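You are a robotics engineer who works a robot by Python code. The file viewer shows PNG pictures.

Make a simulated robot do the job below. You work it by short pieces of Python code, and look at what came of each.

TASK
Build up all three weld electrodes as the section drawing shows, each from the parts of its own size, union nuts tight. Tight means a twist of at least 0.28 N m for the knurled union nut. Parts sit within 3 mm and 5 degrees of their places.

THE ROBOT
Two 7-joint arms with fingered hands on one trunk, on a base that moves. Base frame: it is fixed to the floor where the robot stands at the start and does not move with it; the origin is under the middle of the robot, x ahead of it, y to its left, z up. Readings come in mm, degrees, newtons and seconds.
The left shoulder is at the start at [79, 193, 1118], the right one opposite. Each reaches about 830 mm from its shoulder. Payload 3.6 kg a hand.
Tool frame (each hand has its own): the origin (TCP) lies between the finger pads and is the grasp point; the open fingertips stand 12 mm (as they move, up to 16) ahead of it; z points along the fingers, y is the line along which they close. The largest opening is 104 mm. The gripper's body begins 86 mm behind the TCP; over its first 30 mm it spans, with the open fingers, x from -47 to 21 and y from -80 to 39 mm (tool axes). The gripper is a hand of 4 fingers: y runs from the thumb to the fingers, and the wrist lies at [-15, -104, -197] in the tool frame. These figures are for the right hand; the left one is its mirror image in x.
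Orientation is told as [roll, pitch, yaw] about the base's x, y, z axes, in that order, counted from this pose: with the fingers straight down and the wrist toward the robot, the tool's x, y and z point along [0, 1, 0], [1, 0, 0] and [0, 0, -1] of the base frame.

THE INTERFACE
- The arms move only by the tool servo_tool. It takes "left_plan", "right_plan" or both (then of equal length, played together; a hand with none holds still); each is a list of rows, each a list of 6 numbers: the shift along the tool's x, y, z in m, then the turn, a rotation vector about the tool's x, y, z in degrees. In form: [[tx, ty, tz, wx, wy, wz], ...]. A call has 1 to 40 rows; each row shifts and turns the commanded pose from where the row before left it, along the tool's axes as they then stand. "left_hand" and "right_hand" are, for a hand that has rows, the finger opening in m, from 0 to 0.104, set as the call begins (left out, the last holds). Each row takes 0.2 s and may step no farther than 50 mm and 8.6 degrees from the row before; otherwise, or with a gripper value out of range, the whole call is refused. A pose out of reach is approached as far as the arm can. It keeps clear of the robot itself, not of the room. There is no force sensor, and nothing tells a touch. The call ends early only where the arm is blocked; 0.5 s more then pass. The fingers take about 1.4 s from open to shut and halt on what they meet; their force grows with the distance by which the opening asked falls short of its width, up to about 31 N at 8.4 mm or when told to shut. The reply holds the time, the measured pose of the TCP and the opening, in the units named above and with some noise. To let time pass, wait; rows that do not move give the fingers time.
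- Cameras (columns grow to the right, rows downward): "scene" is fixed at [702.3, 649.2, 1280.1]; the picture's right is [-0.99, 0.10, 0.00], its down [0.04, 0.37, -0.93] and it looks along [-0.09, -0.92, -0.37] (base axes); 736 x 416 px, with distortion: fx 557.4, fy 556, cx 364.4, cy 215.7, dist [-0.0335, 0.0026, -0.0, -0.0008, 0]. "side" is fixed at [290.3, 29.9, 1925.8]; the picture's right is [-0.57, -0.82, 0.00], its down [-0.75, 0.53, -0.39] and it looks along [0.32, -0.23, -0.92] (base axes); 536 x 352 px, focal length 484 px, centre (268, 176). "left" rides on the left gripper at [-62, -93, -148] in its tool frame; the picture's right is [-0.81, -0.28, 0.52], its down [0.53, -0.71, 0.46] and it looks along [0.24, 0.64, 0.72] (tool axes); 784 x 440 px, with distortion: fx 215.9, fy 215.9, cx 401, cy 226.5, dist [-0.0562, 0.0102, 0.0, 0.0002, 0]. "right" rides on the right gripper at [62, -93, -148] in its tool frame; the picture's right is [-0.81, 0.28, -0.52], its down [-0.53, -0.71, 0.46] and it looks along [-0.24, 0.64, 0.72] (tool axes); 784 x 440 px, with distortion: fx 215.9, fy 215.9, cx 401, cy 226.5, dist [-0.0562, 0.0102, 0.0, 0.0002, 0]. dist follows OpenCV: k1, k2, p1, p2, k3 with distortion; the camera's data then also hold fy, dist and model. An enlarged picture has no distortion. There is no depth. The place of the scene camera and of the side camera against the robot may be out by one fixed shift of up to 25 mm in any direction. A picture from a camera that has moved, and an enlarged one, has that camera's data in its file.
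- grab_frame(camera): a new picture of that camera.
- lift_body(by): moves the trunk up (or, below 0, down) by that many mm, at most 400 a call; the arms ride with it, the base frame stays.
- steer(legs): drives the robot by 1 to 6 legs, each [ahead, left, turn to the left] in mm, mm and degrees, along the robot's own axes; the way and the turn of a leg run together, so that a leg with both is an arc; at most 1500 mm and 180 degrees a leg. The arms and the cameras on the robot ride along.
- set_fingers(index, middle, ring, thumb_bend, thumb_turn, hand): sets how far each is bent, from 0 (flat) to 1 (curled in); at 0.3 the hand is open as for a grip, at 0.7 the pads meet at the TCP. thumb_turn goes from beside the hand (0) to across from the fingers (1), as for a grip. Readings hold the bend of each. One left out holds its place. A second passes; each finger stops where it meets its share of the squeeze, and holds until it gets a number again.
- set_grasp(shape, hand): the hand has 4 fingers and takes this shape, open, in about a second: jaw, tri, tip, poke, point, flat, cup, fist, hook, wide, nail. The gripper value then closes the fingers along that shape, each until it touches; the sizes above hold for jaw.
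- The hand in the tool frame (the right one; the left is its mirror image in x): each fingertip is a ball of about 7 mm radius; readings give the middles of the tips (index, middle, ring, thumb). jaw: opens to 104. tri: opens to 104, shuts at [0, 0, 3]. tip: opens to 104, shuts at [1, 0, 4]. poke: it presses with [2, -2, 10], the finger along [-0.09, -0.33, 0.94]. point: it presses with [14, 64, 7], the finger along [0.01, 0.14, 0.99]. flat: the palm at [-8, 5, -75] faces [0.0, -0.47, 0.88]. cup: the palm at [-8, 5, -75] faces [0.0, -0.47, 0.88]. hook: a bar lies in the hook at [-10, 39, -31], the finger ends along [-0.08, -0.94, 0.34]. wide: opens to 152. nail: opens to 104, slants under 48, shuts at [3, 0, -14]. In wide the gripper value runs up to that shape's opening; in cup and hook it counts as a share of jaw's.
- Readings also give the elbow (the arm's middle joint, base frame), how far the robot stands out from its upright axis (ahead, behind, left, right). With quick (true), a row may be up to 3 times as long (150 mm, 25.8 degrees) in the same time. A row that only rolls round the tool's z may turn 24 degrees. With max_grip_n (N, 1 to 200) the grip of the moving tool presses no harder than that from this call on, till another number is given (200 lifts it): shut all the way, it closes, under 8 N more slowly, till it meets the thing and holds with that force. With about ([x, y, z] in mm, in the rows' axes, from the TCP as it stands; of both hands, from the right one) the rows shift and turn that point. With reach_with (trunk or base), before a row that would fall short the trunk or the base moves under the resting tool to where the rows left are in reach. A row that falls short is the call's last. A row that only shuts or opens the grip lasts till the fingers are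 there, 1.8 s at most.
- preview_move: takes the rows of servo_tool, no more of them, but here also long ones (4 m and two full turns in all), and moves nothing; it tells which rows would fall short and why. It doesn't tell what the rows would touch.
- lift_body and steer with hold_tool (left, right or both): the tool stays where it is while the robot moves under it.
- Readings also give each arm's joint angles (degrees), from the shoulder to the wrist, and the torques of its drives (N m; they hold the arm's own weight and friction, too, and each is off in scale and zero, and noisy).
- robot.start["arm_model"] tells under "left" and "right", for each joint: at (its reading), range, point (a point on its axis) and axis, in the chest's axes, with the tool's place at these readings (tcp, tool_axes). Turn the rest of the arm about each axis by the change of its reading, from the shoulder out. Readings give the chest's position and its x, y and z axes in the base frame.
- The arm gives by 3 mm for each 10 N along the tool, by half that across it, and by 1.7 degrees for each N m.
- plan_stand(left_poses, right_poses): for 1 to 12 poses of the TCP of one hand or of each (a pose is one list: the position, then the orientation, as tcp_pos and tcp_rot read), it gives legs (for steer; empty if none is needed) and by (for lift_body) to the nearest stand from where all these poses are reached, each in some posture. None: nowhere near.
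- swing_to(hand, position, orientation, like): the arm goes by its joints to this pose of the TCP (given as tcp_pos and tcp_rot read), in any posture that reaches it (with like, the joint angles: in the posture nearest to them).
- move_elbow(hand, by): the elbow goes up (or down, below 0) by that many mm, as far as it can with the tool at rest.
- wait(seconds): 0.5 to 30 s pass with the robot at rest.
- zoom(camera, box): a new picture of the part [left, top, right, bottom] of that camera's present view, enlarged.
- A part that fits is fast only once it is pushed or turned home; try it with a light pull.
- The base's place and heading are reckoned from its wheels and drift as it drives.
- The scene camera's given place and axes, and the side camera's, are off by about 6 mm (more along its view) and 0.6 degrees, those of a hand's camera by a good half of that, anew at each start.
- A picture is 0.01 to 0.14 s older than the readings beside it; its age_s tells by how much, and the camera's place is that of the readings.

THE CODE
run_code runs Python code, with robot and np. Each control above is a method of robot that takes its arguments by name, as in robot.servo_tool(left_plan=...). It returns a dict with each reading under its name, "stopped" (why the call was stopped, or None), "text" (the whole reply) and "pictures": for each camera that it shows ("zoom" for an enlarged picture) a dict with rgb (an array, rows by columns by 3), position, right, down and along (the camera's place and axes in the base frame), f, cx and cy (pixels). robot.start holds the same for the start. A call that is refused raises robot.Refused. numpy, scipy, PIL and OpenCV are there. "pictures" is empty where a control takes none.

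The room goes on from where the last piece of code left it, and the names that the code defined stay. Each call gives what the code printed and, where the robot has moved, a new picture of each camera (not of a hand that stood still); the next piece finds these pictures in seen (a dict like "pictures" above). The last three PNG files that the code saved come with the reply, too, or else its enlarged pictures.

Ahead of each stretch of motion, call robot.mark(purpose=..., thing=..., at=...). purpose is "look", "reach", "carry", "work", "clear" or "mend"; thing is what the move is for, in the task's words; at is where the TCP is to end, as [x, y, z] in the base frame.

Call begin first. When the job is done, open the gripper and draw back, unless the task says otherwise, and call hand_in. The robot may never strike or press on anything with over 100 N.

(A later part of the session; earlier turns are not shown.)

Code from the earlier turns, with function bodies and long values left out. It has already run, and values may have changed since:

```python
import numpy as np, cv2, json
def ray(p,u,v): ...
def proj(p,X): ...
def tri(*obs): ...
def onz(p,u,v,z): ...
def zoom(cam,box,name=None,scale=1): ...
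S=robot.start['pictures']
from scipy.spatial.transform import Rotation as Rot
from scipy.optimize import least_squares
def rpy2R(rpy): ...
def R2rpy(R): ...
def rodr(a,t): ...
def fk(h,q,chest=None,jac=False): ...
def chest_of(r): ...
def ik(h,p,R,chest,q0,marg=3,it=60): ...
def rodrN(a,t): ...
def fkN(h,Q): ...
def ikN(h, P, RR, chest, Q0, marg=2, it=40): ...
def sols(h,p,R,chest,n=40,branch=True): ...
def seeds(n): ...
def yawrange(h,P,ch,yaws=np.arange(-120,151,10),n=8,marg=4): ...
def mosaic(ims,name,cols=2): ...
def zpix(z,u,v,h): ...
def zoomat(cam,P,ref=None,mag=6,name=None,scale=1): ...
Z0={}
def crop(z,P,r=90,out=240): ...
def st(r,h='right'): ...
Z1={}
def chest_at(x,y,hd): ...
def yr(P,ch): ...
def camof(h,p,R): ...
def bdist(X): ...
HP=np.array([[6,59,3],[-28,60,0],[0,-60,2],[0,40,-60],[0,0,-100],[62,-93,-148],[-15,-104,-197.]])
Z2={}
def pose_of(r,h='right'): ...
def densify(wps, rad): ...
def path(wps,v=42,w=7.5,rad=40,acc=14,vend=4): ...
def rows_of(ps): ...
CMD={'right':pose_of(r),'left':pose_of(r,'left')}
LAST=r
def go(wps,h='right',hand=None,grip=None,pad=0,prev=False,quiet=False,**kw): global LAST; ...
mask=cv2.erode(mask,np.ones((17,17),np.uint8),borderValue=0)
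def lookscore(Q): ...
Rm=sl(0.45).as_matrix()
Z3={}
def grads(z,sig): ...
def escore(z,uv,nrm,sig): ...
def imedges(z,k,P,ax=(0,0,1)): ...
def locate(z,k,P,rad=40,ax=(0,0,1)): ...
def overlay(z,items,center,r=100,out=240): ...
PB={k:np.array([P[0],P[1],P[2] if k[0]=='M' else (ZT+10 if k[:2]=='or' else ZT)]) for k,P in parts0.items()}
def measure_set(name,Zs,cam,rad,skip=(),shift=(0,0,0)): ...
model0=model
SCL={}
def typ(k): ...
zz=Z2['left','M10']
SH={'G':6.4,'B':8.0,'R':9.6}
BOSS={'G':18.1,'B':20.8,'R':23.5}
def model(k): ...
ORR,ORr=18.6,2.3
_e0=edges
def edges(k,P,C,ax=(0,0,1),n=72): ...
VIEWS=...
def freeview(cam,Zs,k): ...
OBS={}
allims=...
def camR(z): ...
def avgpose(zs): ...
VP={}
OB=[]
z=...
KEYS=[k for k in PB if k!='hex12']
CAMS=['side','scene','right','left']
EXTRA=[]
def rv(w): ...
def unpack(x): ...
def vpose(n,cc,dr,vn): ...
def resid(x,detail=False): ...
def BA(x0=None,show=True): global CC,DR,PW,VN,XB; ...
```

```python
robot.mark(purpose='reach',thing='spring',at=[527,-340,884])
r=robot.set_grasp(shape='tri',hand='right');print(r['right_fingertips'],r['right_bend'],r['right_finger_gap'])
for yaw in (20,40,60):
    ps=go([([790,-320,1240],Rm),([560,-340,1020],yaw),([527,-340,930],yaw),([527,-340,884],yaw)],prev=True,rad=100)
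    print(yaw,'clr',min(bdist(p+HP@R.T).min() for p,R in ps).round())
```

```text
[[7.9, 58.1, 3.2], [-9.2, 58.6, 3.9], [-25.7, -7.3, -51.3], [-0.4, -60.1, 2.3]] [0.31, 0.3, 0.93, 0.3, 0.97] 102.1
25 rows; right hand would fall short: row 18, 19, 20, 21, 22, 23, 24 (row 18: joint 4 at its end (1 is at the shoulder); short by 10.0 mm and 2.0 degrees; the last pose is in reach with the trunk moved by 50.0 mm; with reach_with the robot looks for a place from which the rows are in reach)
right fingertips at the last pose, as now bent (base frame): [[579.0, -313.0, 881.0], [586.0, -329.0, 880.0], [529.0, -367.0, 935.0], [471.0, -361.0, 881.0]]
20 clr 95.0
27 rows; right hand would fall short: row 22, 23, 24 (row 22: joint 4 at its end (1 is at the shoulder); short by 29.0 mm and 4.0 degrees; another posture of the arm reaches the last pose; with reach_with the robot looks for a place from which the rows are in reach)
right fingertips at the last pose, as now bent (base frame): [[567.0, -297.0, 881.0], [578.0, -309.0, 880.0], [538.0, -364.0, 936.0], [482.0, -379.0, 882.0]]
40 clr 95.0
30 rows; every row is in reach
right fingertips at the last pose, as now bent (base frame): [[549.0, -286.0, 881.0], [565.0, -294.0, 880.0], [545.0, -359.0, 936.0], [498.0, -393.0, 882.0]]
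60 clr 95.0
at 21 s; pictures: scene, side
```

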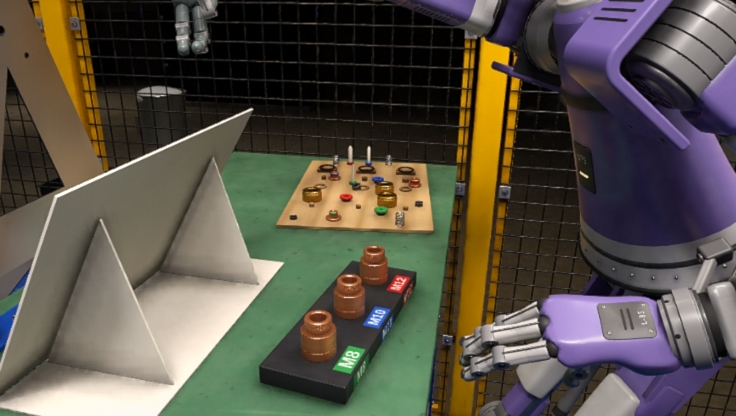

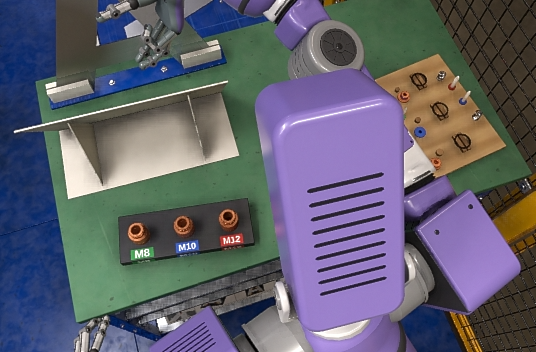

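```python
P=PW['spr1']
wp=[([790,-320,1240],Rm),([590,-330,1020],60),([P[0],P[1],945],70),([P[0],P[1],905],70)]
ps=go(wp,prev=True,rad=[100,100,30])
if 'short' not in robot.preview_move(right_plan=rows_of(ps))['text']:
    r=go(wp,hand=34,rad=[100,100,30]);print(r['right_fingertips'],r['right_elbow'],r['chest position'])
```

```text
30 rows; every row is in reach
right fingertips at the last pose, as now bent (base frame): [[539.0, -283.0, 901.0], [556.0, -288.0, 900.0], [548.0, -356.0, 956.0], [507.0, -397.0, 902.0]]
30 rows t 27.6 stopped None | right [525.7, -340.9, 904.5] [-0.1, -0.1, 70.1] gap 35.9 q [94.6, 98.6, -104.2, 135.3, 97.3, -36.4, -48.1]
   err [-1.1 -0.7 -0.5] [ 0.1 -0.1  0.1]
[[9.6, 23.9, 3.7], [-8.9, 24.0, 2.1], [-25.1, -7.2, -56.5], [-0.5, -24.8, 2.3]] [288.7, -593.2, 1226.3] [291.4, -88.7, 1235.4]
at 28 s; pictures: scene, right, side
```

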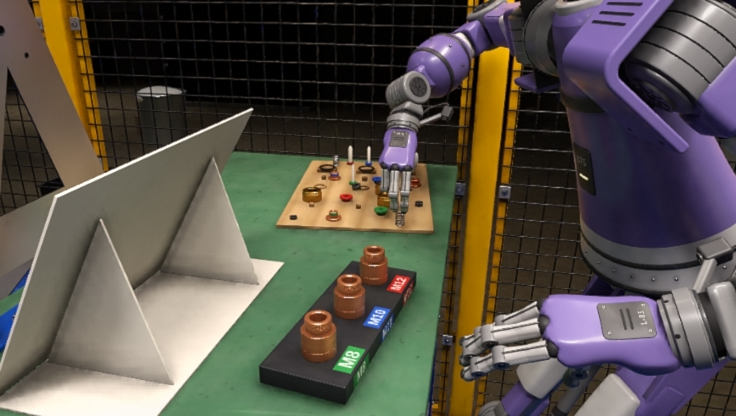

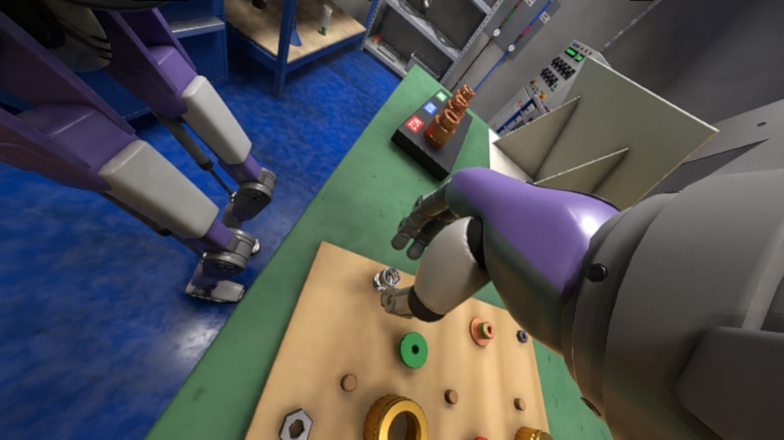

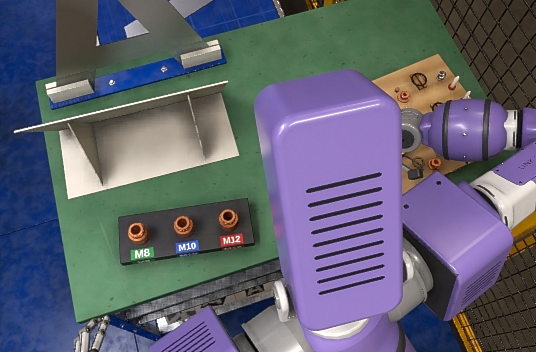

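```python
def corr(z,cam):
    z=dict(z);R=Rot.from_matrix(camR(z)).as_matrix();p=z['position']+R@CC[cam][:3];R=R@rv(CC[cam][3:])
    z['raw']=(z['position'],camR(z));z.update(position=p,right=R[:,0],down=R[:,1],along=R[:,2]);return z
FR={}
def frame(cam):
    if cam in('scene','side'): return corr(S[cam],cam)
    FR[cam]=corr(robot.grab_frame(camera=cam)['pictures'][cam],cam);return FR[cam]
def look(cam,P,mag=6,fr=None):
    return corr(zoomat(cam,P,fr if fr is not None else frame(cam),mag),cam)
def addview(name,keys,cam='right',rad=14):
    fr=frame(cam);ims=[];zs=[]
    for k in keys:
        z=look(cam,PW[k]+[0,0,model(k)[1]],fr=fr);uv,off,s=locate(z,k,PW[k],rad);zs.append(z)
        OB.append((name,k,(uv[0]-z['cx'])/z['f'],(uv[1]-z['cy'])/z.get('fy',z['f']),0.5 if k[:3] in('spr','hex') else 0.25))
        ppm=z['f']/((PW[k]-z['position'])@z['along']);print(k,(off/ppm).round(2).tolist(),round(s,2),end='; ')
        ims.append(overlay(z,[(imedges(z,k,PW[k])[0]+off,(0,255,255))],uv,max(30*ppm,40),200))
    VP[name]=(cam,0,zs[0]['raw'][0],Rot.from_matrix(zs[0]['raw'][1]).as_matrix());print();return ims
def ball(z,c,rad=7,n=40):
    d=c-z['position'];d/=np.linalg.norm(d);a=np.cross(d,[0,0,1.]);a/=np.linalg.norm(a);b=np.cross(d,a);t=np.linspace(0,2*np.pi,n)
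    return proj(z,c+rad*(np.outer(np.cos(t),a)+np.outer(np.sin(t),b)))
def tips(r,h='right'):
    p,R=pose_of(r,h);return p+np.array(r[h+'_fingertips'])@R.T
ims=addview('R4',['spr1','bushG','capG','hex8','hex10','M12'])
mosaic(ims,'a.png',6)
BA(XB)
def viewtips(r,items=(),cams=('scene','left','right'),name='b.png',R=45,c=None,out=440):
    ims=[];T=tips(r);c=pose_of(r)[0]-[0,0,12] if c is None else np.array(c,float)
    for cam in cams:
        z=look(cam,c,6 if cam!='right' else 3.6);ppm=z['f']/((c-z['position'])@z['along'])
        it=[(ball(z,T[i]),(255,255,0)) for i in (0,1,3)]+[(imedges(z,*a)[0],(0,255,255)) for a in items]
        ims.append(overlay(z,it,proj(z,c),R*ppm,out))
    mosaic(ims,name,len(cams))
viewtips(r,[('spr1',PW['spr1'])])
```

```text
spr1 [1.26, 2.94] 0.11; bushG [1.47, 2.79] 0.14; capG [1.57, 3.62] 0.18; hex8 [1.96, 3.45] 0.19; hex10 [-2.08, 1.05] 0.09; M12 [1.1, 2.66] 0.17; 
side rms 0.27 view [-0.  0.  0.] [-0.0, 0.0, -0.0]
scene rms 0.32 view [0. 0. 0.] [-0.0, 0.0, -0.0]
R0 rms 0.46 view [-0.2 -0.   0.1] [-0.02, 0.04, 0.02]
L0 rms 0.24 view [0.3 0.  0.1] [0.09, -0.02, 0.07]
R1 rms 0.24 view [-0.   0.1 -0. ] [-0.02, 0.0, -0.03]
L1 rms 0.2 view [-0.1 -0.1  0.5] [-0.11, -0.06, 0.0]
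R2 rms 0.3 view [ 0.1 -0.1 -0.1] [0.0, -0.01, -0.05]
L2 rms 0.37 view [ 0.  -0.2 -0.6] [0.04, 0.05, -0.05]
R3 rms 0.36 view [-0.1  0.   0. ] [0.02, 0.04, -0.03]
R4 rms 1.16 view [ 0.   0.2 -0. ] [0.08, 0.01, 0.11]
side [ -8.9   4.1 -11. ] [0.06, 0.3, -0.06]
scene [ -1.9   1.7 -16. ] [0.13, 0.24, -0.6]
right [ 1.1 -0.   2.8] [0.03, -0.07, 0.3]
left [ 0.2 -1.3  0.5] [-0.24, -0.26, -0.31]
drift [3.38, -2.96, 0.06] sd [0.76, 0.73] [1.15, 1.18, 1.13]
{'hex8': [737.5, -387.0, 860.0], 'capG': [657.0, -381.8, 860.0], 'nutA': [698.0, -496.8, 860.0], 'bushR': [623.8, -484.5, 860.0], 'or3': [656.3, -707.8, 871.5], 'spr3': [630.5, -762.3, 860.0], 'pinR': [592.3, -768.4, 860.0], 'pinB': [543.5, -760.8, 860.0], 'spr2': [491.0, -755.0, 860.0], 'or2': [557.4, -690.5, 871.5], 'capB': [640.8, -643.4, 860.0], 'pinG': [599.1, -599.9, 860.0], 'bushB': [538.4, -604.9, 860.0], 'bushG': [558.0, -399.5, 860.0], 'nutB': [537.7, -452.4, 860.0], 'nutC': [533.2, -527.2, 860.0], 'hex10': [469.3, -443.7, 860.0], 'spr1': [528.1, -340.8, 860.0], 'or1': [458.7, -673.1, 871.5], 'capR': [453.4, -577.4, 860.0], 'M8': [698.8, 96.0, 929.0], 'M10': [654.8, 6.0, 929.0], 'M12': [610.7, -83.9, 929.0]}
at 28 s; pictures: a.png, b.png
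```

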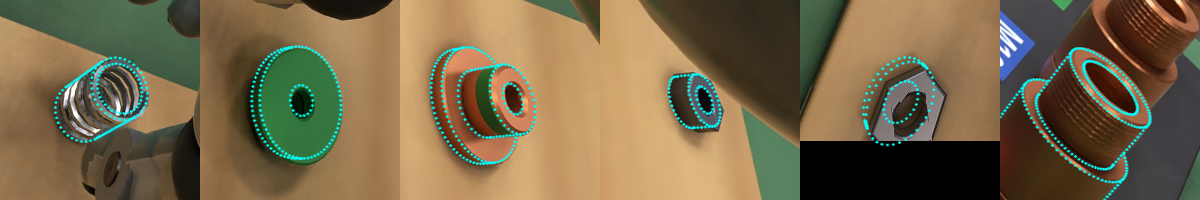

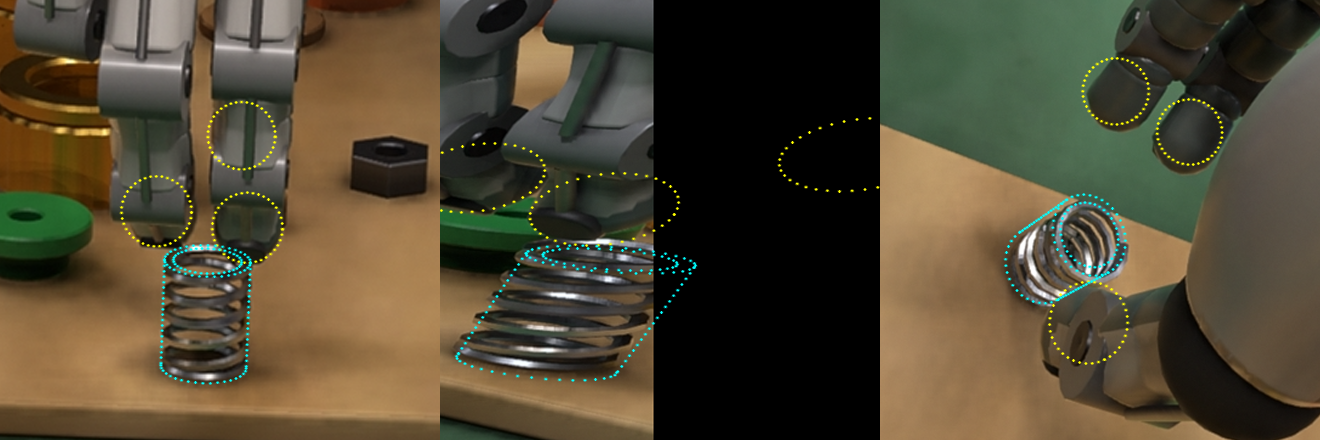

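```python
OB=[o for o in OB if o[0]!='R4']
ims=addview('R4',['spr1','bushG','capG','hex8','M12'],rad=30)
mosaic(ims,'a.png',6)
BA(XB)
viewtips(r,[('spr1',PW['spr1'])],cams=('scene','right'),out=640)
```

```text
spr1 [-0.25, 1.67] 0.14; bushG [0.64, 1.7] 0.21; capG [0.33, 1.61] 0.18; hex8 [0.48, 1.25] 0.19; M12 [0.3, 1.12] 0.17; 
side rms 0.28 view [-0.  0.  0.] [-0.0, 0.0, -0.0]
scene rms 0.31 view [0. 0. 0.] [-0.0, 0.0, 0.0]
R0 rms 0.42 view [-0.2 -0.1  0.1] [0.0, 0.04, 0.04]
L0 rms 0.24 view [0.4 0.1 0.1] [0.09, -0.02, 0.06]
R1 rms 0.25 view [-0.1  0.1 -0. ] [0.0, 0.0, -0.02]
L1 rms 0.18 view [-0.  -0.1  0.5] [-0.11, -0.07, -0.01]
R2 rms 0.3 view [ 0.1 -0.1 -0.2] [0.02, -0.01, -0.0]
L2 rms 0.37 view [-0.  -0.3 -0.7] [0.04, 0.07, -0.04]
R3 rms 0.3 view [-0.1 -0.   0.1] [0.01, 0.04, -0.0]
R4 rms 0.26 view [-0.   0.4  0. ] [0.04, -0.01, 0.01]
side [ -9.7   3.3 -10.2] [0.04, 0.33, -0.09]
scene [ -2.1   1.9 -15.3] [0.14, 0.22, -0.62]
right [ 1.1 -0.9  3.4] [-0.02, -0.05, 0.29]
left [ 0.2 -1.7  1.1] [-0.25, -0.26, -0.3]
drift [3.2, -3.3, 0.09] sd [0.75, 0.73] [1.16, 1.19, 1.13]
{'hex8': [738.1, -386.9, 860.0], 'capG': [657.6, -381.7, 860.0], 'nutA': [698.6, -496.6, 860.0], 'bushR': [624.5, -484.4, 860.0], 'or3': [657.0, -707.6, 871.4], 'spr3': [631.2, -762.1, 860.0], 'pinR': [593.1, -768.3, 860.0], 'pinB': [544.3, -760.6, 860.0], 'spr2': [491.8, -754.9, 860.0], 'or2': [558.2, -690.3, 871.4], 'capB': [641.5, -643.2, 860.0], 'pinG': [599.8, -599.7, 860.0], 'bushB': [539.2, -604.8, 860.0], 'bushG': [558.6, -399.4, 860.0], 'nutB': [538.4, -452.4, 860.0], 'nutC': [533.9, -527.1, 860.0], 'hex10': [470.2, -443.8, 860.0], 'spr1': [528.6, -340.7, 860.0], 'or1': [459.5, -673.1, 871.4], 'capR': [454.1, -577.4, 860.0], 'M8': [699.2, 95.9, 928.9], 'M10': [655.2, 5.9, 928.9], 'M12': [611.3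, -84.0, 928.9]}
at 28 s; pictures: a.png, b.png
```

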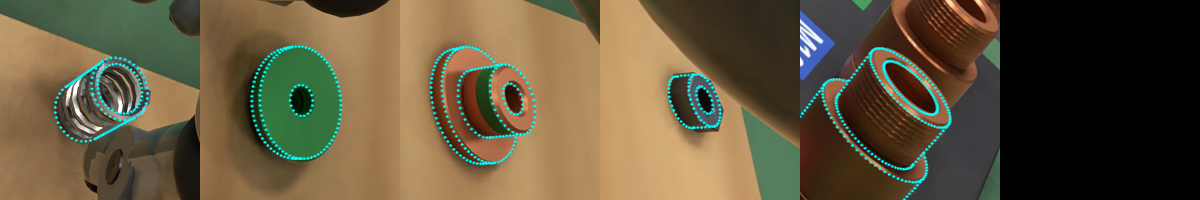

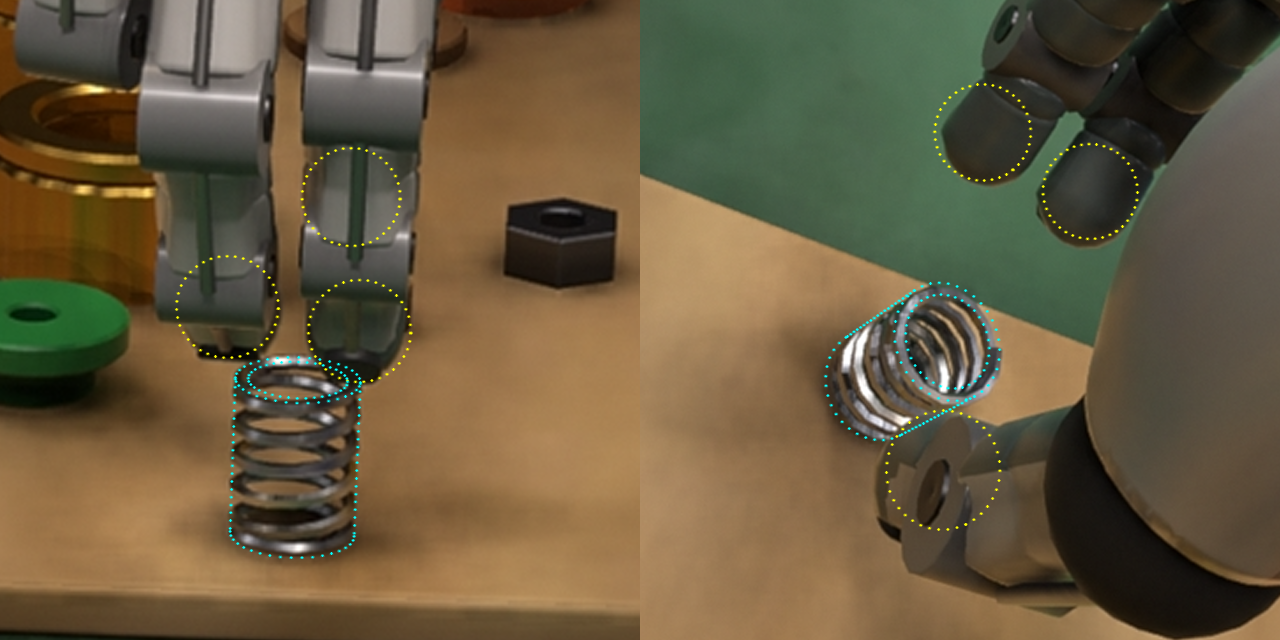

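```python
CMD['right']=(CMD['right'][0]+[-0.9,-0.6,0],CMD['right'][1])
def grip(w,n=None,h='right',rows=1):
    global LAST
    a={h+'_plan':[[0]*6]*rows,h+'_hand':w/1000}
    if n is not None:a['max_grip_n']=n
    LAST=r=robot.servo_tool(**a);st(r,h);print('   tips',r[h+'_fingertips'],r[h+'_bend'],r['stopped']);return r
def yoff(rad): return ((rad+7)-np.sqrt((rad+7)**2-9.25**2))/2
def gpos(k,yaw,rad,z,dx=0):
    R=rpy2R([0,0,yaw]);p=PW[k]-R@[dx,yoff(rad),0];p[2]=z;return p
r=go([(gpos('spr1',70,8.8,881),70)],v=15)
r=grip(0,8)
viewtips(r,[('spr1',PW['spr1'])],cams=('scene','right'),out=640,R=35)
```

```text
3 rows t 28.6 stopped None | right [528.7, -340.8, 879.9] [-0.1, -0.1, 70.1] gap 35.9 q [92.2, 95.6, -106.3, 132.2, 96.1, -32.4, -49.6]
   err [ 0.6  1.3 -1.1] [ 0.1 -0.1  0.1]
t 30.7 stopped None | right [528.3, -340.9, 879.8] [-0.1, -0.1, 70.1] gap 12.6 q [92.1, 95.7, -106.3, 132.2, 96.1, -32.4, -49.6]
   tips [[9.1, 12.7, 4.2], [-7.5, 10.8, 2.6], [-25.5, -7.3, -60.9], [0.4, -14.5, 2.9]] [0.67, 0.68, 0.99, 0.64, 1.0] None
at 31 s; pictures: scene, right, side, b.png
```

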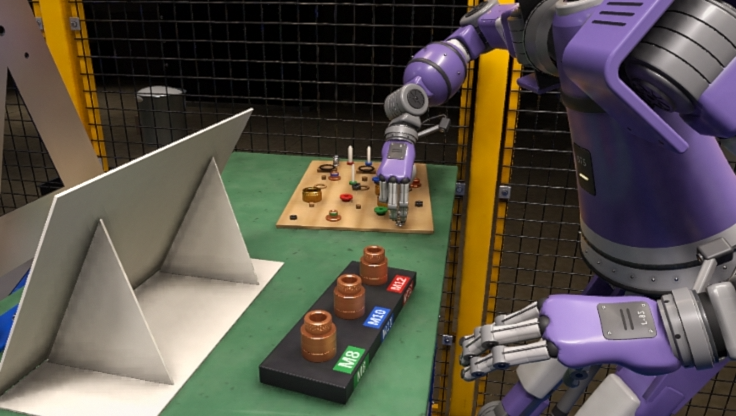

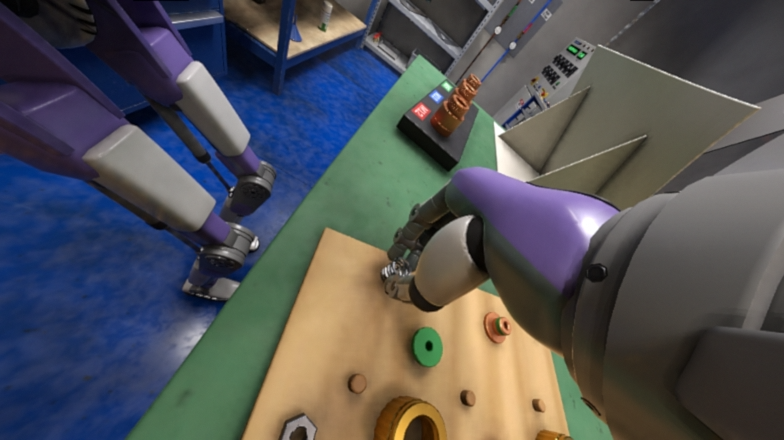

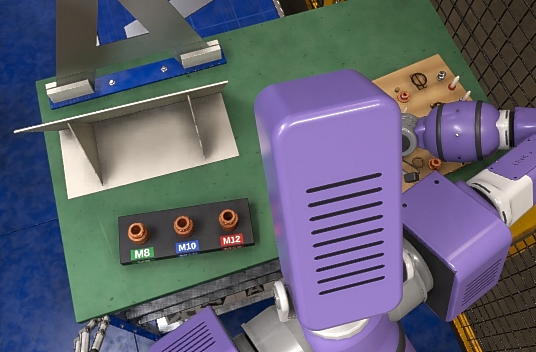

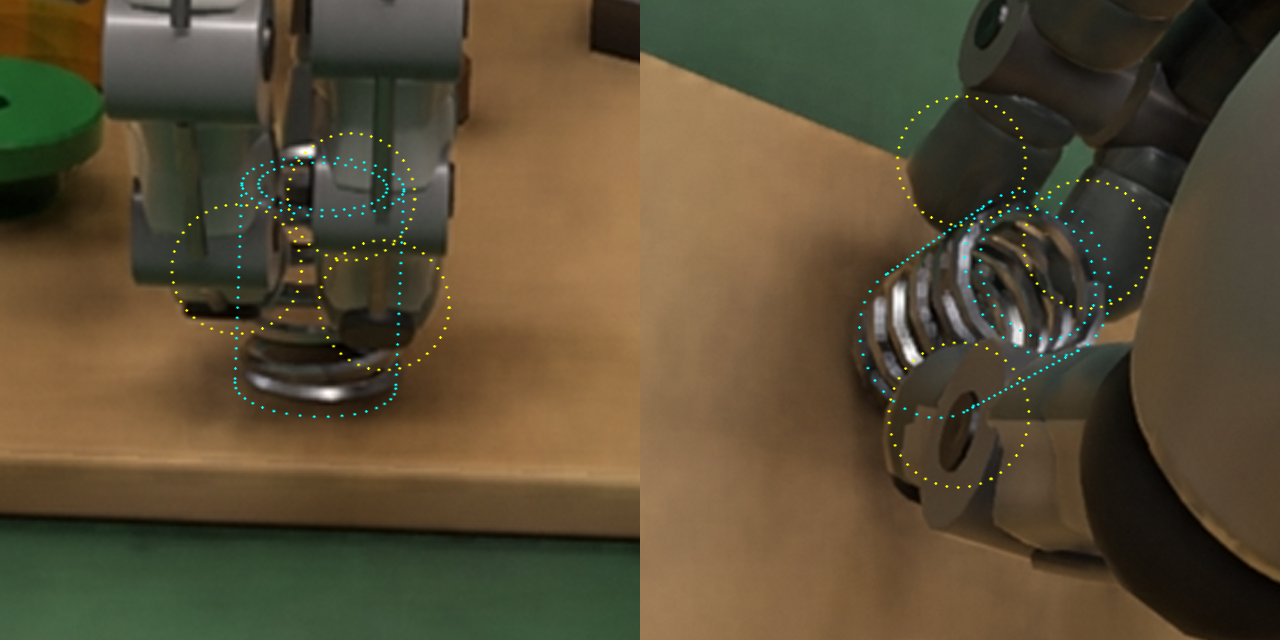

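```python
def safego(wp,**kw):
    k2={a:b for a,b in kw.items() if a in('v','w','rad','acc','vend')}
    wps=[CMD['right']]+[(np.array(w[0],float),w[1] if np.shape(w[1])==(3,3) else rpy2R(w[1] if np.ndim(w[1]) else [0,0,w[1]])) for w in wp]
    t=robot.preview_move(right_plan=rows_of(path(wps,**k2)))['text']
    if 'short' in t: print('NOT MOVED:',t.splitlines()[0]);return LAST
    return go(wp,**kw)
def up(p,z): return np.array([p[0],p[1],z])
PY=30
H=PW['M12'];p0=CMD['right'][0]
robot.mark(purpose='carry',thing='spring',at=up(H,940).round().tolist())
r=safego([(up(p0,975),70),(up(H,990),PY),(up(H,956),PY)],rad=[50,25])
Ph=pose_of(r)[0]-[0,0,19.8]
viewtips(r,[('spr1',Ph),('M12',H)],R=35,c=H+[0,0,10],out=520)
```

```text
NOT MOVED: right hand would fall short: row 5, 6, 7, 8, 9, 10, 11 (row 5: joint 4 at its end (1 is at the shoulder); short by 17.0 mm and 3.0 degrees; another posture of the arm reaches the last pose; with reach_with the robot looks for a place from which the rows are in reach)
at 31 s; pictures: scene, side, b.png
```

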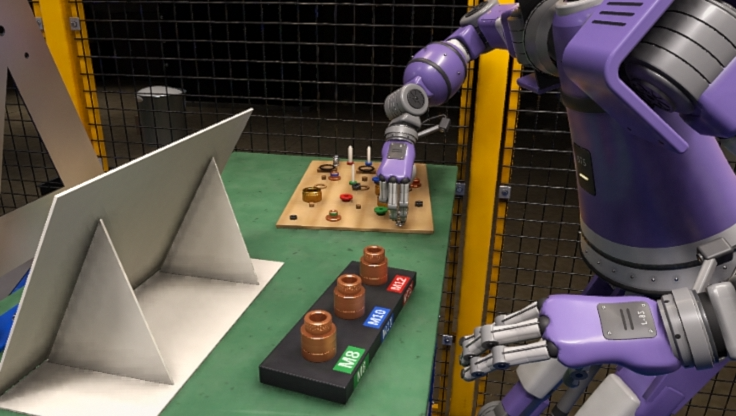

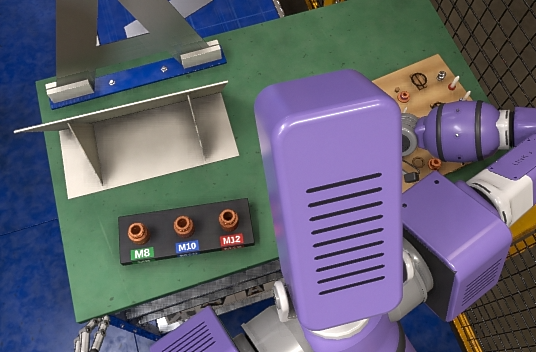

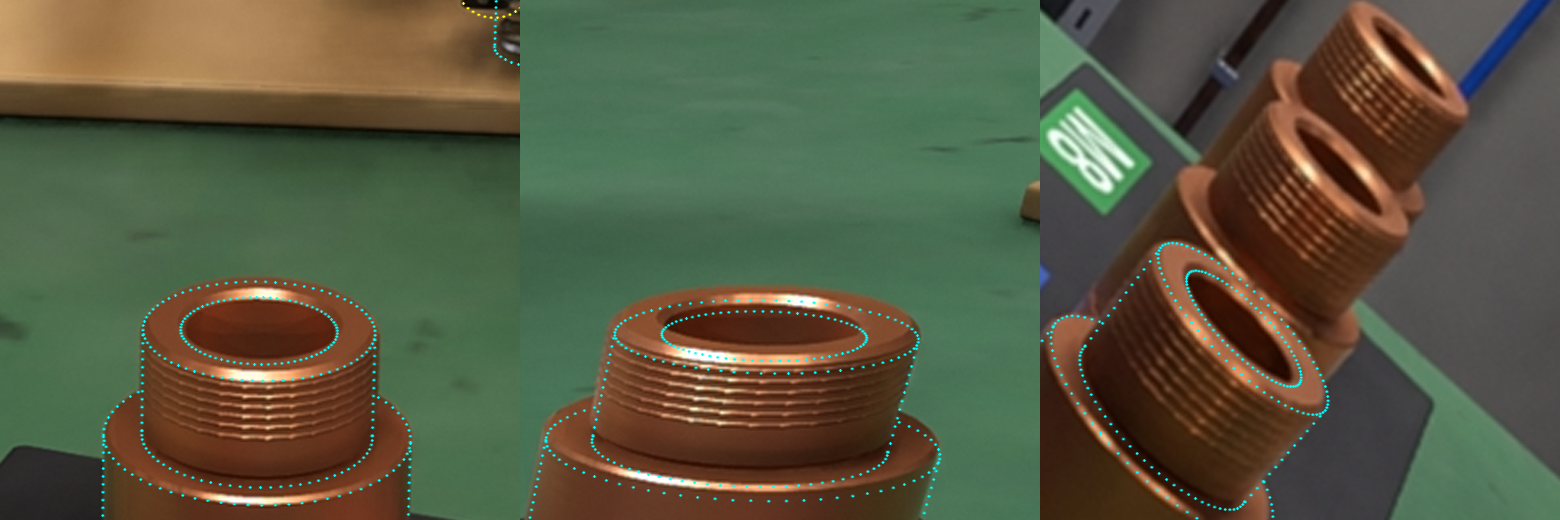

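```python
PY=20
r=safego([(up(p0,925),70),([645,-230,975],45),(up(H,985),PY),(up(H,956),PY)],rad=[35,120,22])
Ph=pose_of(r)[0]-[0,0,19.8]
viewtips(r,[('spr1',Ph),('M12',H)],R=35,c=H+[0,0,10],out=520)
```

```text
13 rows t 33.8 stopped None | right [611.5, -83.8, 956.3] [-0.3, -0.1, 20.3] gap 11.8 q [99.4, 30.6, -96.9, 138.6, 35.8, -88.8, 89.0]
   err [0.2 0.2 0.3] [-0.2 -0.2  0.3]
at 34 s; pictures: scene, right, side, b.png
```

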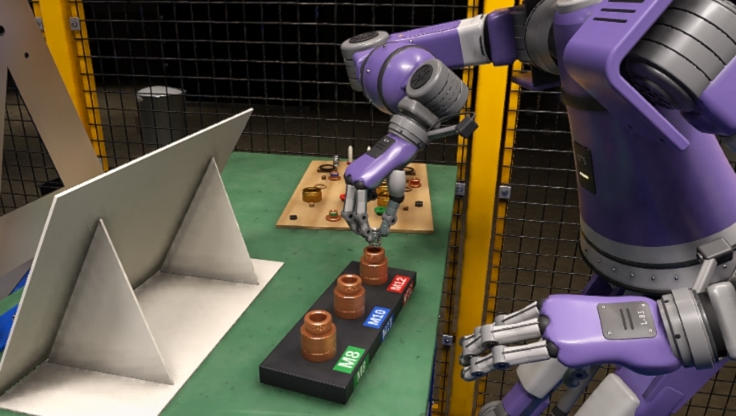

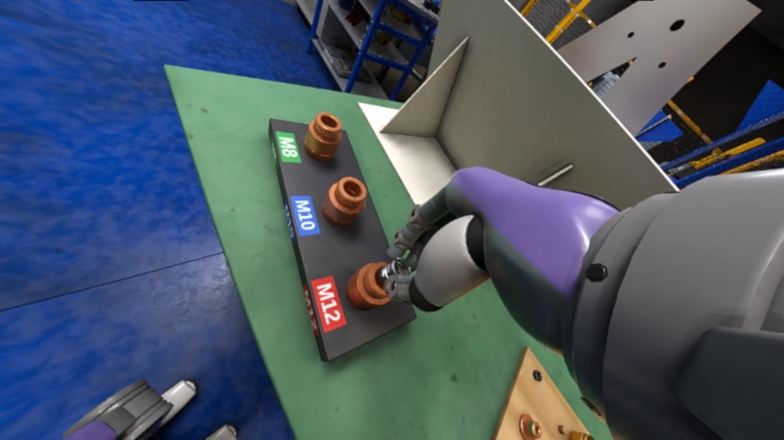

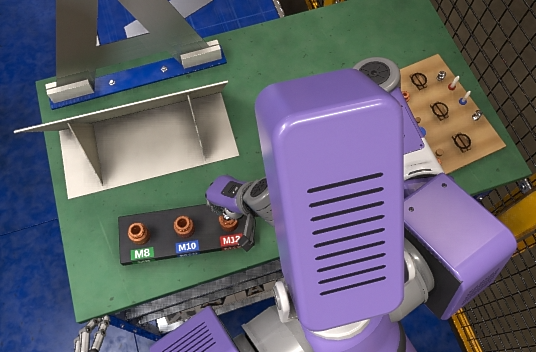

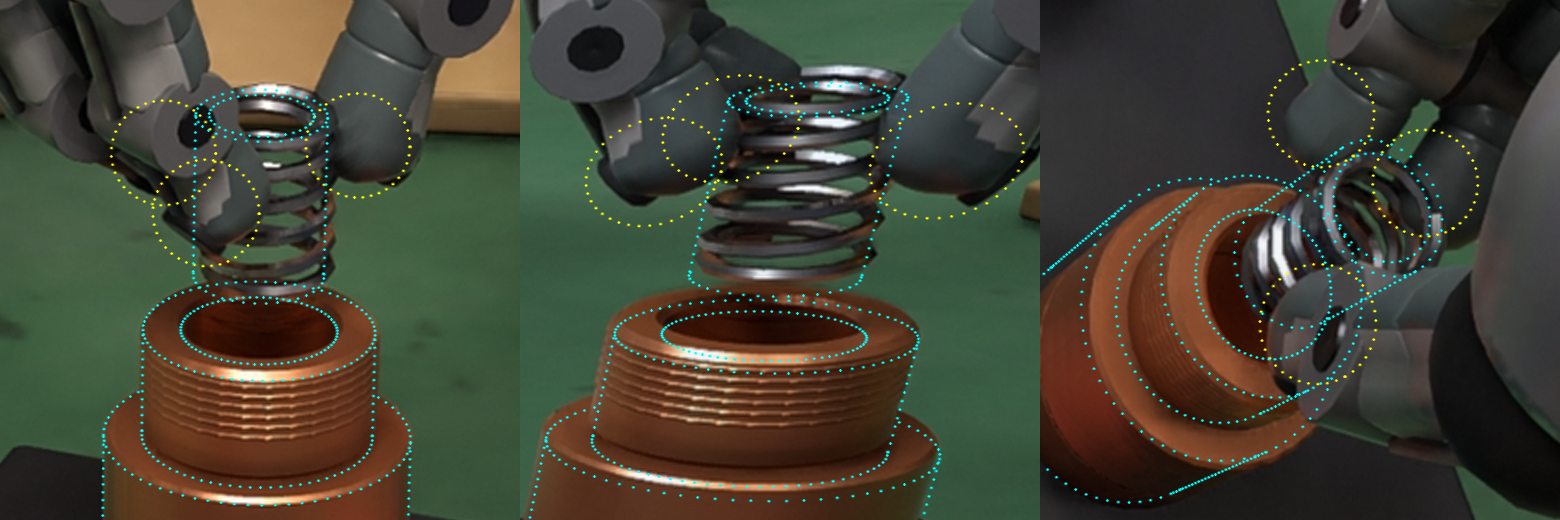

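```python
from scipy.optimize import minimize
ims=addview('R5',['M8','M10','M12'],rad=24);BA(XB,show=False);print(CC['right'].round(2).tolist(),{k:PW[k].round(1).tolist() for k in('M8','M10','M12','spr2')},VN['R5'].round(2).tolist())
def anchored(cam,hk,c,mag=6,rad=14,other=None):
    z=look(cam,c,mag);k=other or hk;uv,off,s=locate(z,k,PW[k],rad);z['cx']+=off[0];z['cy']+=off[1];z['anch']=(off.round(1).tolist(),round(s,2));return z
def axof(t): return np.array([np.tan(np.radians(t[0])),np.tan(np.radians(t[1])),1])/np.linalg.norm([np.tan(np.radians(t[0])),np.tan(np.radians(t[1])),1])
def fit3d(zs,k,P0,t0=(0,0),span=4,tilt=True,occ=None,wts=None):
    P0=np.array(P0,float);hr=model(k)[1]*0.6;ax0=axof(t0);wts=wts or [1]*len(zs)
    def prep(P,ax):
        E=[]
        for z in zs:
            X,T=edges(k,P,z['position'],ax)
            if occ is not None:
                d=z['position']-X;d/=np.linalg.norm(d,axis=1)[:,None];keep=np.ones(len(X),bool)
                for c,rr in occ:
                    t=np.maximum(((c-X)*d).sum(1),0);keep&=np.linalg.norm(X+d*t[:,None]-c,axis=1)>rr
                X,T=X[keep],T[keep]
            uv=proj(z,X);t=proj(z,X+T*.1)-uv;t/=np.linalg.norm(t,axis=1)[:,None]+1e-9
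            ppm=z['f']/((P-z['position'])@z['along']);E.append((X,np.c_[-t[:,1],t[:,0]],float(np.clip(round(ppm*0.35,1),1.2,2.5))))
        return E
    E=prep(P0,ax0);g=np.arange(-span,span+.01,.5);D=np.stack(np.meshgrid(g,g,g),-1).reshape(-1,3);tot=0
    for z,(X,nr,sg),w in zip(zs,E,wts):
        c=X.mean(0);du=proj(z,c+D)-proj(z,c);tot=tot+w*escore(z,proj(z,X)[None]+du[:,None],nr,round(sg+.8,1))
    P=P0+D[np.argmax(tot)];t=np.array(t0,float)
    for it in range(2):
        ax=axof(t);E=prep(P,ax);c=P+ax*hr
        def f(x):
            Rr=rv([-x[4]*3,x[3]*3,0]) if tilt else np.eye(3)
            return -sum(w*escore(z,proj(z,(X-c)@Rr.T+c+x[:3])[None],nr,sg)[0] for z,(X,nr,sg),w in zip(zs,E,wts))
        best=None
        for s0 in ([np.zeros(5)]+([np.array([0,0,0,a,b]) for a,b in((1.5,0),(-1.5,0),(0,1.5),(0,-1.5))] if tilt and it==0 else [])):
            o=minimize(f,s0,method='Nelder-Mead',options=dict(initial_simplex=np.vstack([s0,s0+np.eye(5)*.5]),xatol=.02,fatol=1e-5))
            if best is None or o.fun<best.fun:best=o
        x=best.x
        if tilt:t=t+x[3:]*3
        P=c+x[:3]-axof(t)*hr
    return P,t,-best.fun/sum(wts)
def fingerocc(r):
    p,R=pose_of(r);T=np.array(r['right_fingertips']);o=[]
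    for i in ((0,1,3) if r['right_shape'] in('tri','jaw') else (0,3)):
        s=np.sign(T[i][1]) if i!=3 else -1;s=1 if i!=3 else -1
        for a in (0,6,12,18): o.append((p+R@(T[i]+[0,s*a*.7,-a*.8]),6.5+a*.1))
    return o
def held(k,hk,drop,r=None,name='b.png',cams=('scene','left'),span=4,tilt=True,R=32,zc=8,extra=(),other=None,P0=None,t0=(0,0)):
    global ZS
    r=r or LAST;H=PW[hk];p,Rt=pose_of(r);P0=p-[0,0,drop] if P0 is None else P0
    c=(P0+[0,0,model(k)[1]*.5])*.6+H*.4
    ZS=zs=[anchored(cam,hk,c,6 if cam!='right' else 4,other=other) for cam in cams]
    P,t,s=fit3d(zs,k,P0,t0=t0,span=span,tilt=tilt,occ=fingerocc(r));ax=axof(t);ims=[]
    for z in zs:
        ppm=z['f']/((c-z['position'])@z['along'])
        ims.append(overlay(z,[(imedges(z,k,P,ax)[0],(0,255,255)),(imedges(z,hk,H)[0][::2],(255,255,0))]+[(imedges(z,*e)[0],(255,0,255)) for e in extra],proj(z,c),R*ppm,480))
    mosaic(ims,name,len(ims))
    print(k,'rel holder',(P-H).round(2).tolist(),'tilt',t.round(1),'score %.3f'%s,'in tool',(Rt.T@(P-p)).round(1),[z['anch'] for z in zs])
    return P,t
P,t=held('spr1','M12',19.8)
```

```text
M8 [1.02, 1.66] 0.19; M10 [0.98, 1.46] 0.2; M12 [1.14, 1.22] 0.14; 
[0.97, -1.14, 3.48, -0.04, -0.03, 0.32] {'M8': [699.2, 95.1, 929.0], 'M10': [655.3, 5.3, 929.0], 'M12': [611.3, -84.5, 929.0], 'spr2': [491.7, -754.7, 860.2]} [-0.03, 0.52, 0.13, 0.09, -0.02, 0.02]
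spr1 rel holder [-1.02, 0.15, 7.88] tilt [ 1.5 -0.3] score 0.078 in tool [ 0.  -1.3 19.4] [([0.5, -0.4], 0.14), ([-1.5, -4.4], 0.15)]
at 34 s; pictures: b.png
```

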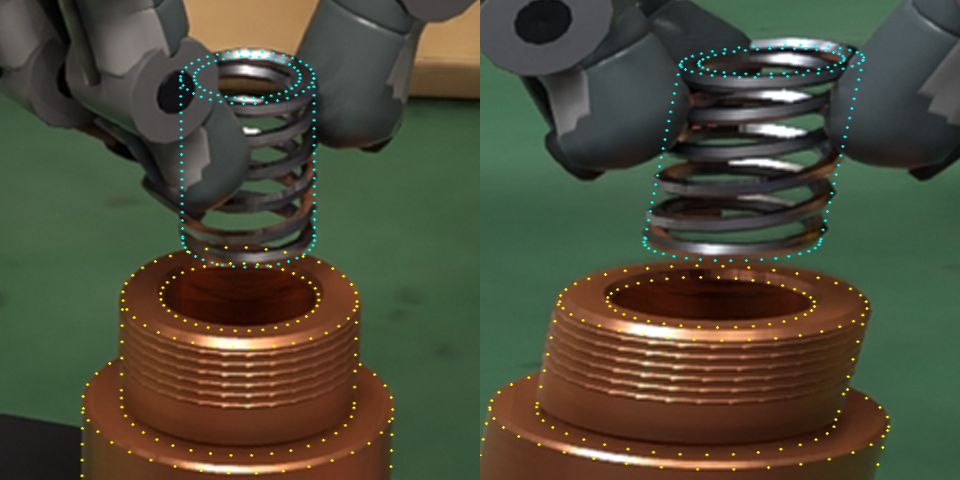

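```python
def lower(P,hk,dz,t=None,v=8,first=3,**kw):
    p,R=CMD['right'];d=PW[hk]-P;d[2]=0
    if t is not None:
        Q=rv([t[1],-t[0],0]);p2=P+Q@(p-P);R=Q@R;p=p2
    return go([(p+d-[0,0,first],R),(p+d-[0,0,dz],R)],v=v,rad=2,vend=2,acc=6,**kw)
r=lower(P,'M12',15)
robot.mark(purpose='clear',thing='spring',at=up(H,985).round().tolist())
r=grip(30)
GONE={'spr1'}
HGT={'pin':(5,50),'spr':(9,24),'nut':(21.5,24),'cap':(13,17),'bus':(14,12),'hex':(11,12),'or':(24,14)}
PEGS=[]
def handpts(w,shape='tri'):
    g=w/2+7;o=[]
    for x in ((9.5,-9) if shape=='tri' else (2,)):
        K=np.array([[x,g,3.5],[x,g+11,-10],[x,min(g+27,62),-34],[x,50,-70]])
        for a,b in zip(K[:-1],K[1:]): o+=[np.r_[a+(b-a)*s,8.5] for s in np.linspace(0,1,5)]
    K=np.array([[0,-g,2.5],[0,-g-13,-14],[0,-g-24,-42],[0,-40,-80]])
    for a,b,rr in zip(K[:-1],K[1:],(9,11,16)): o+=[np.r_[a+(b-a)*s,rr] for s in np.linspace(0,1,5)]
    K=np.array([[-29,50,-70],[-29,42,-36],[-27,12,-38],[-25,-7,-56]])
    for a,b in zip(K[:-1],K[1:]): o+=[np.r_[a+(b-a)*s,8.5] for s in np.linspace(0,1,5)]
    return np.array(o)
PW_hex12=np.array([596.5,-559,860])
def clearance(k,yaw,z,w):
    Hh=handpts(w);p=up(PW[k] if k in PW else PW_hex12,z);X=p+Hh[:,:3]@rpy2R([0,0,yaw]).T;best=(99,'')
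    for j,Q in list(PW.items())+[('hex12',PW_hex12)]:
        if j==k or j in GONE or j[0]=='M':continue
        rr,hh=HGT[j[:2] if j[:2]=='or' else j[:3]]
        d=np.hypot(np.maximum(np.linalg.norm(X[:,:2]-Q[:2],axis=1)-rr,0),np.maximum(X[:,2]-860-hh,0))-Hh[:,3]
        best=min(best,(round(d.min()),j))
    return best
def yawtable(k,z,w):
    P=up(PW[k] if k in PW else PW_hex12,z);ch=chest_of(LAST);sh=ch[0]+ch[1]@[20,-192.6,0]
    print(k,[(y,)+clearance(k,y,z,w)+(int(np.linalg.norm(P+rpy2R([0,0,y])@[-15,-104,-197]-sh)),) for y in range(-70,91,20)])
yawtable('pinR',899,26)
```

```text
3 rows t 34.9 stopped None | right [612.7, -83.1, 941.2] [-0.2, -0.1, 20.4] gap 11.8 q [97.4, 30.8, -98.5, 137.4, 32.6, -87.5, 88.8]
   err [0.4 1.  0.2] [-0.2 -0.2  0.4]
t 36.2 stopped None | right [612.6, -83.0, 941.2] [-0.2, -0.1, 20.4] gap 29.8 q [97.4, 30.8, -98.5, 137.4, 32.7, -87.5, 88.8]
   tips [[8.5, 22.6, 3.7], [-9.2, 22.1, 4.3], [-25.8, -7.5, -56.6], [0.6, -22.9, 3.1]] [0.58, 0.59, 0.96, 0.59, 1.0] None
pinR [(-70, 16, 'spr3', 476), (-50, 10, 'spr3', 482), (-30, 6, 'pinB', 502), (-10, 1, 'pinB', 532), (10, 5, 'pinB', 566), (30, 5, 'spr3', 601), (50, 6, 'spr3', 633), (70, 11, 'spr3', 658), (90, 17, 'spr3', 674)]
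at 36 s; pictures: scene, right, side
```

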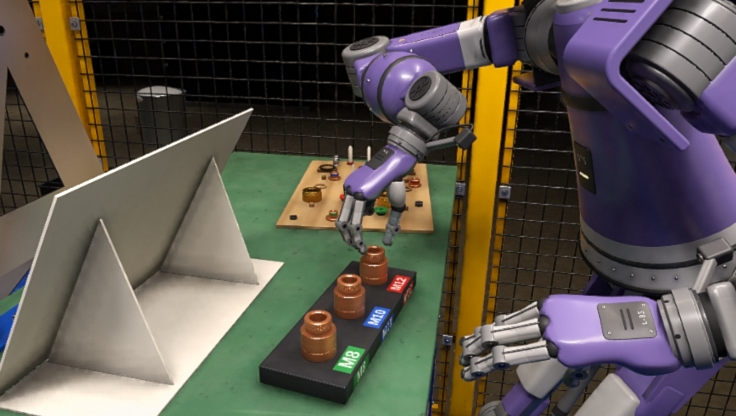

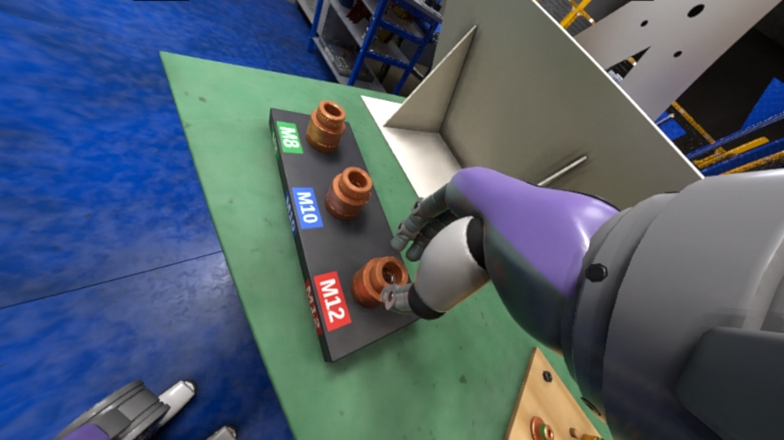

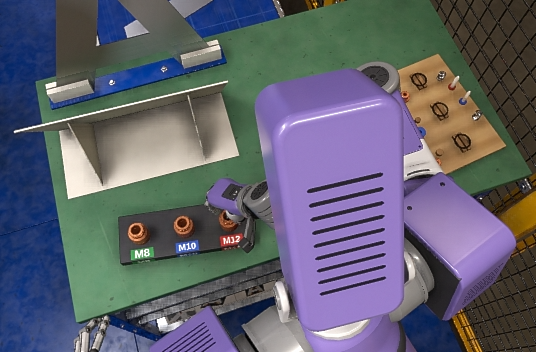

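```python
def gpos(k,yaw,z,dy=-1.0,dx=0):
    R=rpy2R([0,0,yaw]);p=PW[k]-R@[dx,dy,0];p[2]=z;return p
def totray(k,yaw,z,w,dy=-1.0,zc=985,thing=None,zgrip=None,dx=0,**kw):
    p0=CMD['right'][0];y0=R2rpy(CMD['right'][1])[2];g=gpos(k,yaw,z,dy,dx)
    robot.mark(purpose='reach',thing=thing or k,at=up(g,zgrip or z).round().tolist())
    ym=0.6*y0+0.4*yaw;xv=565+104*np.cos(np.radians(ym))-15*np.sin(np.radians(ym))
    wp=[(up(p0,zc),y0),([xv,-290+104*np.sin(np.radians(ym)),zc],ym),(up(g,max(z+30,945)),yaw),(g,yaw)]
    return safego(wp,hand=w,rad=[25,130,25],**kw)
r=totray('pinR',-55,930,26,thing='red guide pin',zgrip=899)
ims=addview('R6',['pinR','pinB','or2','spr2'],rad=24);mosaic(ims,'a.png',4)
BA(XB,show=False);print(CC['right'].round(2).tolist(),PW['pinR'],VN['R6'].round(2).tolist())
viewtips(r,[('pinR',PW['pinR'])],cams=('scene','right'),out=560)
```

```text
22 rows t 41.0 stopped None | right [596.6, -768.7, 927.9] [0.4, 0.0, -54.9] gap 25.1 q [97.6, 101.3, -100.0, 86.8, 59.7, -41.5, 60.8]
   err [ 3.2  0.2 -2.1] [ 0.2 -0.3  0.1]
pinR [-0.11, 0.05] 0.18; pinB [-0.15, 0.29] 0.22; or2 [-0.14, -0.07] 0.27; spr2 [-0.2, -0.51] 0.12; 
[0.99, -1.19, 3.5, -0.04, -0.04, 0.32] [ 592.9 -768.   860.2] [-0.01, -0.01, 0.07, -0.0, 0.01, 0.01]
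at 41 s; pictures: scene, right, side, a.png, b.png
```

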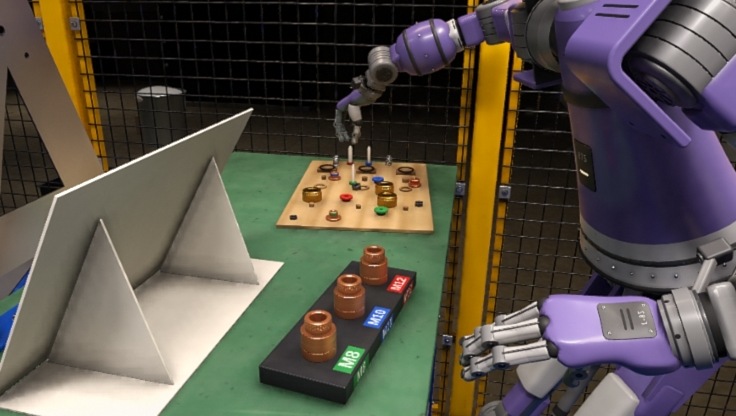

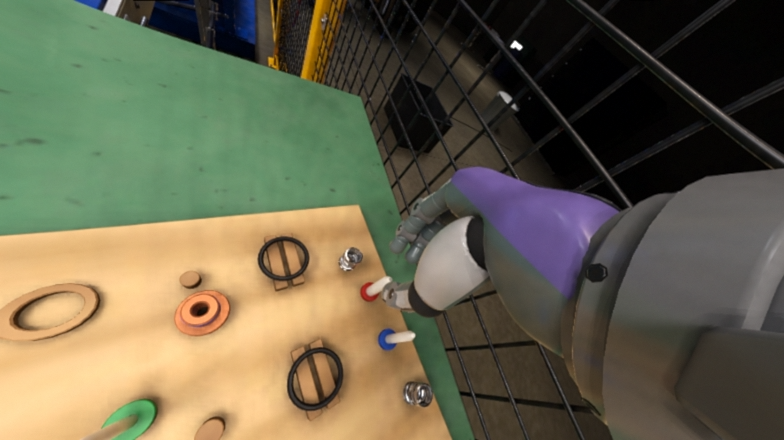

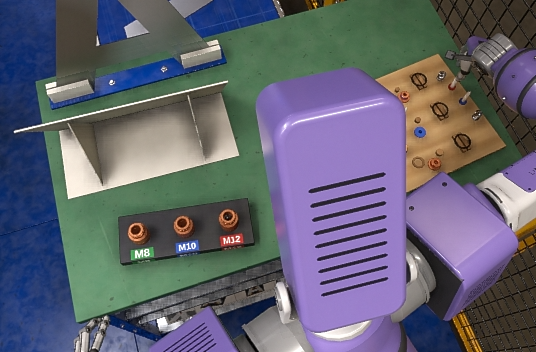

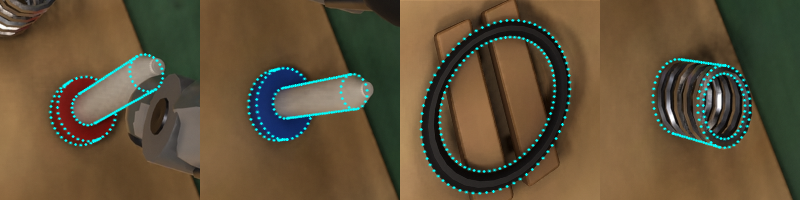

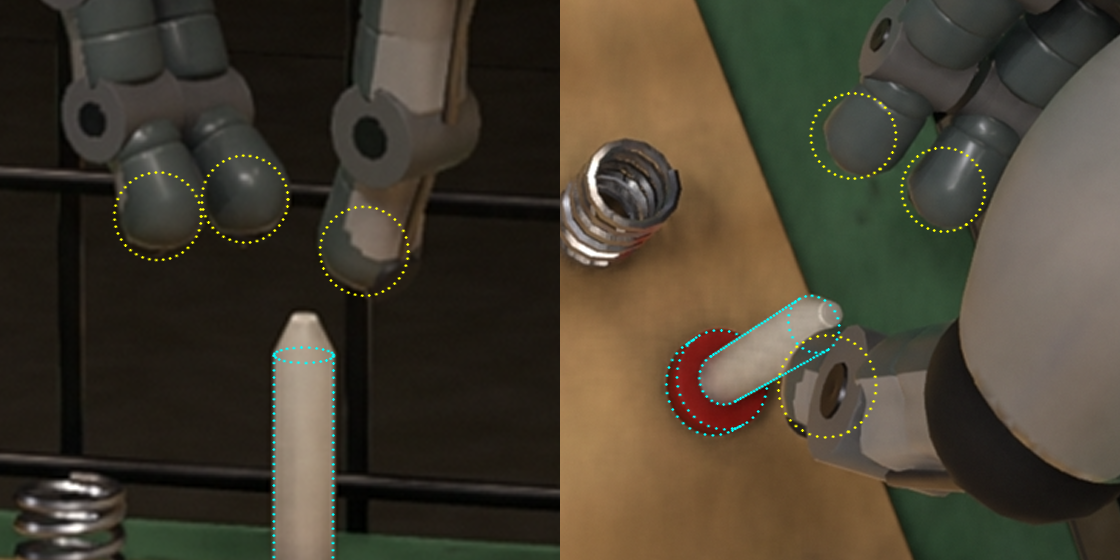

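```python
def sync(h='right',rot=True):
    p,R=pose_of(LAST,h);CMD[h]=(p,R if rot else CMD[h][1])
def descend(k,yaw,z,dy=-1.0,dx=0,v=14):
    sync();g=gpos(k,yaw,z,dy,dx);p=CMD['right'][0]
    return go([(up(g,max(z+1,p[2]-0.4*(p[2]-z))),yaw),(g,yaw)],v=v,rad=5,vend=2,acc=8)
r=descend('pinR',-55,899)
print(rpy2R([0,0,-55]).T@(PW['pinR']-pose_of(r)[0]))
```

```text
4 rows t 42.3 stopped None | right [592.8, -768.8, 900.0] [-0.1, -0.2, -54.8] gap 25.1 q [97.1, 100.0, -103.5, 86.0, 56.7, -38.3, 65.0]
   err [-0.6  0.1  1. ] [-0.2 -0.   0.2]
[ 0.5 -0.6 39.8]
at 42 s; pictures: scene, right, side
```

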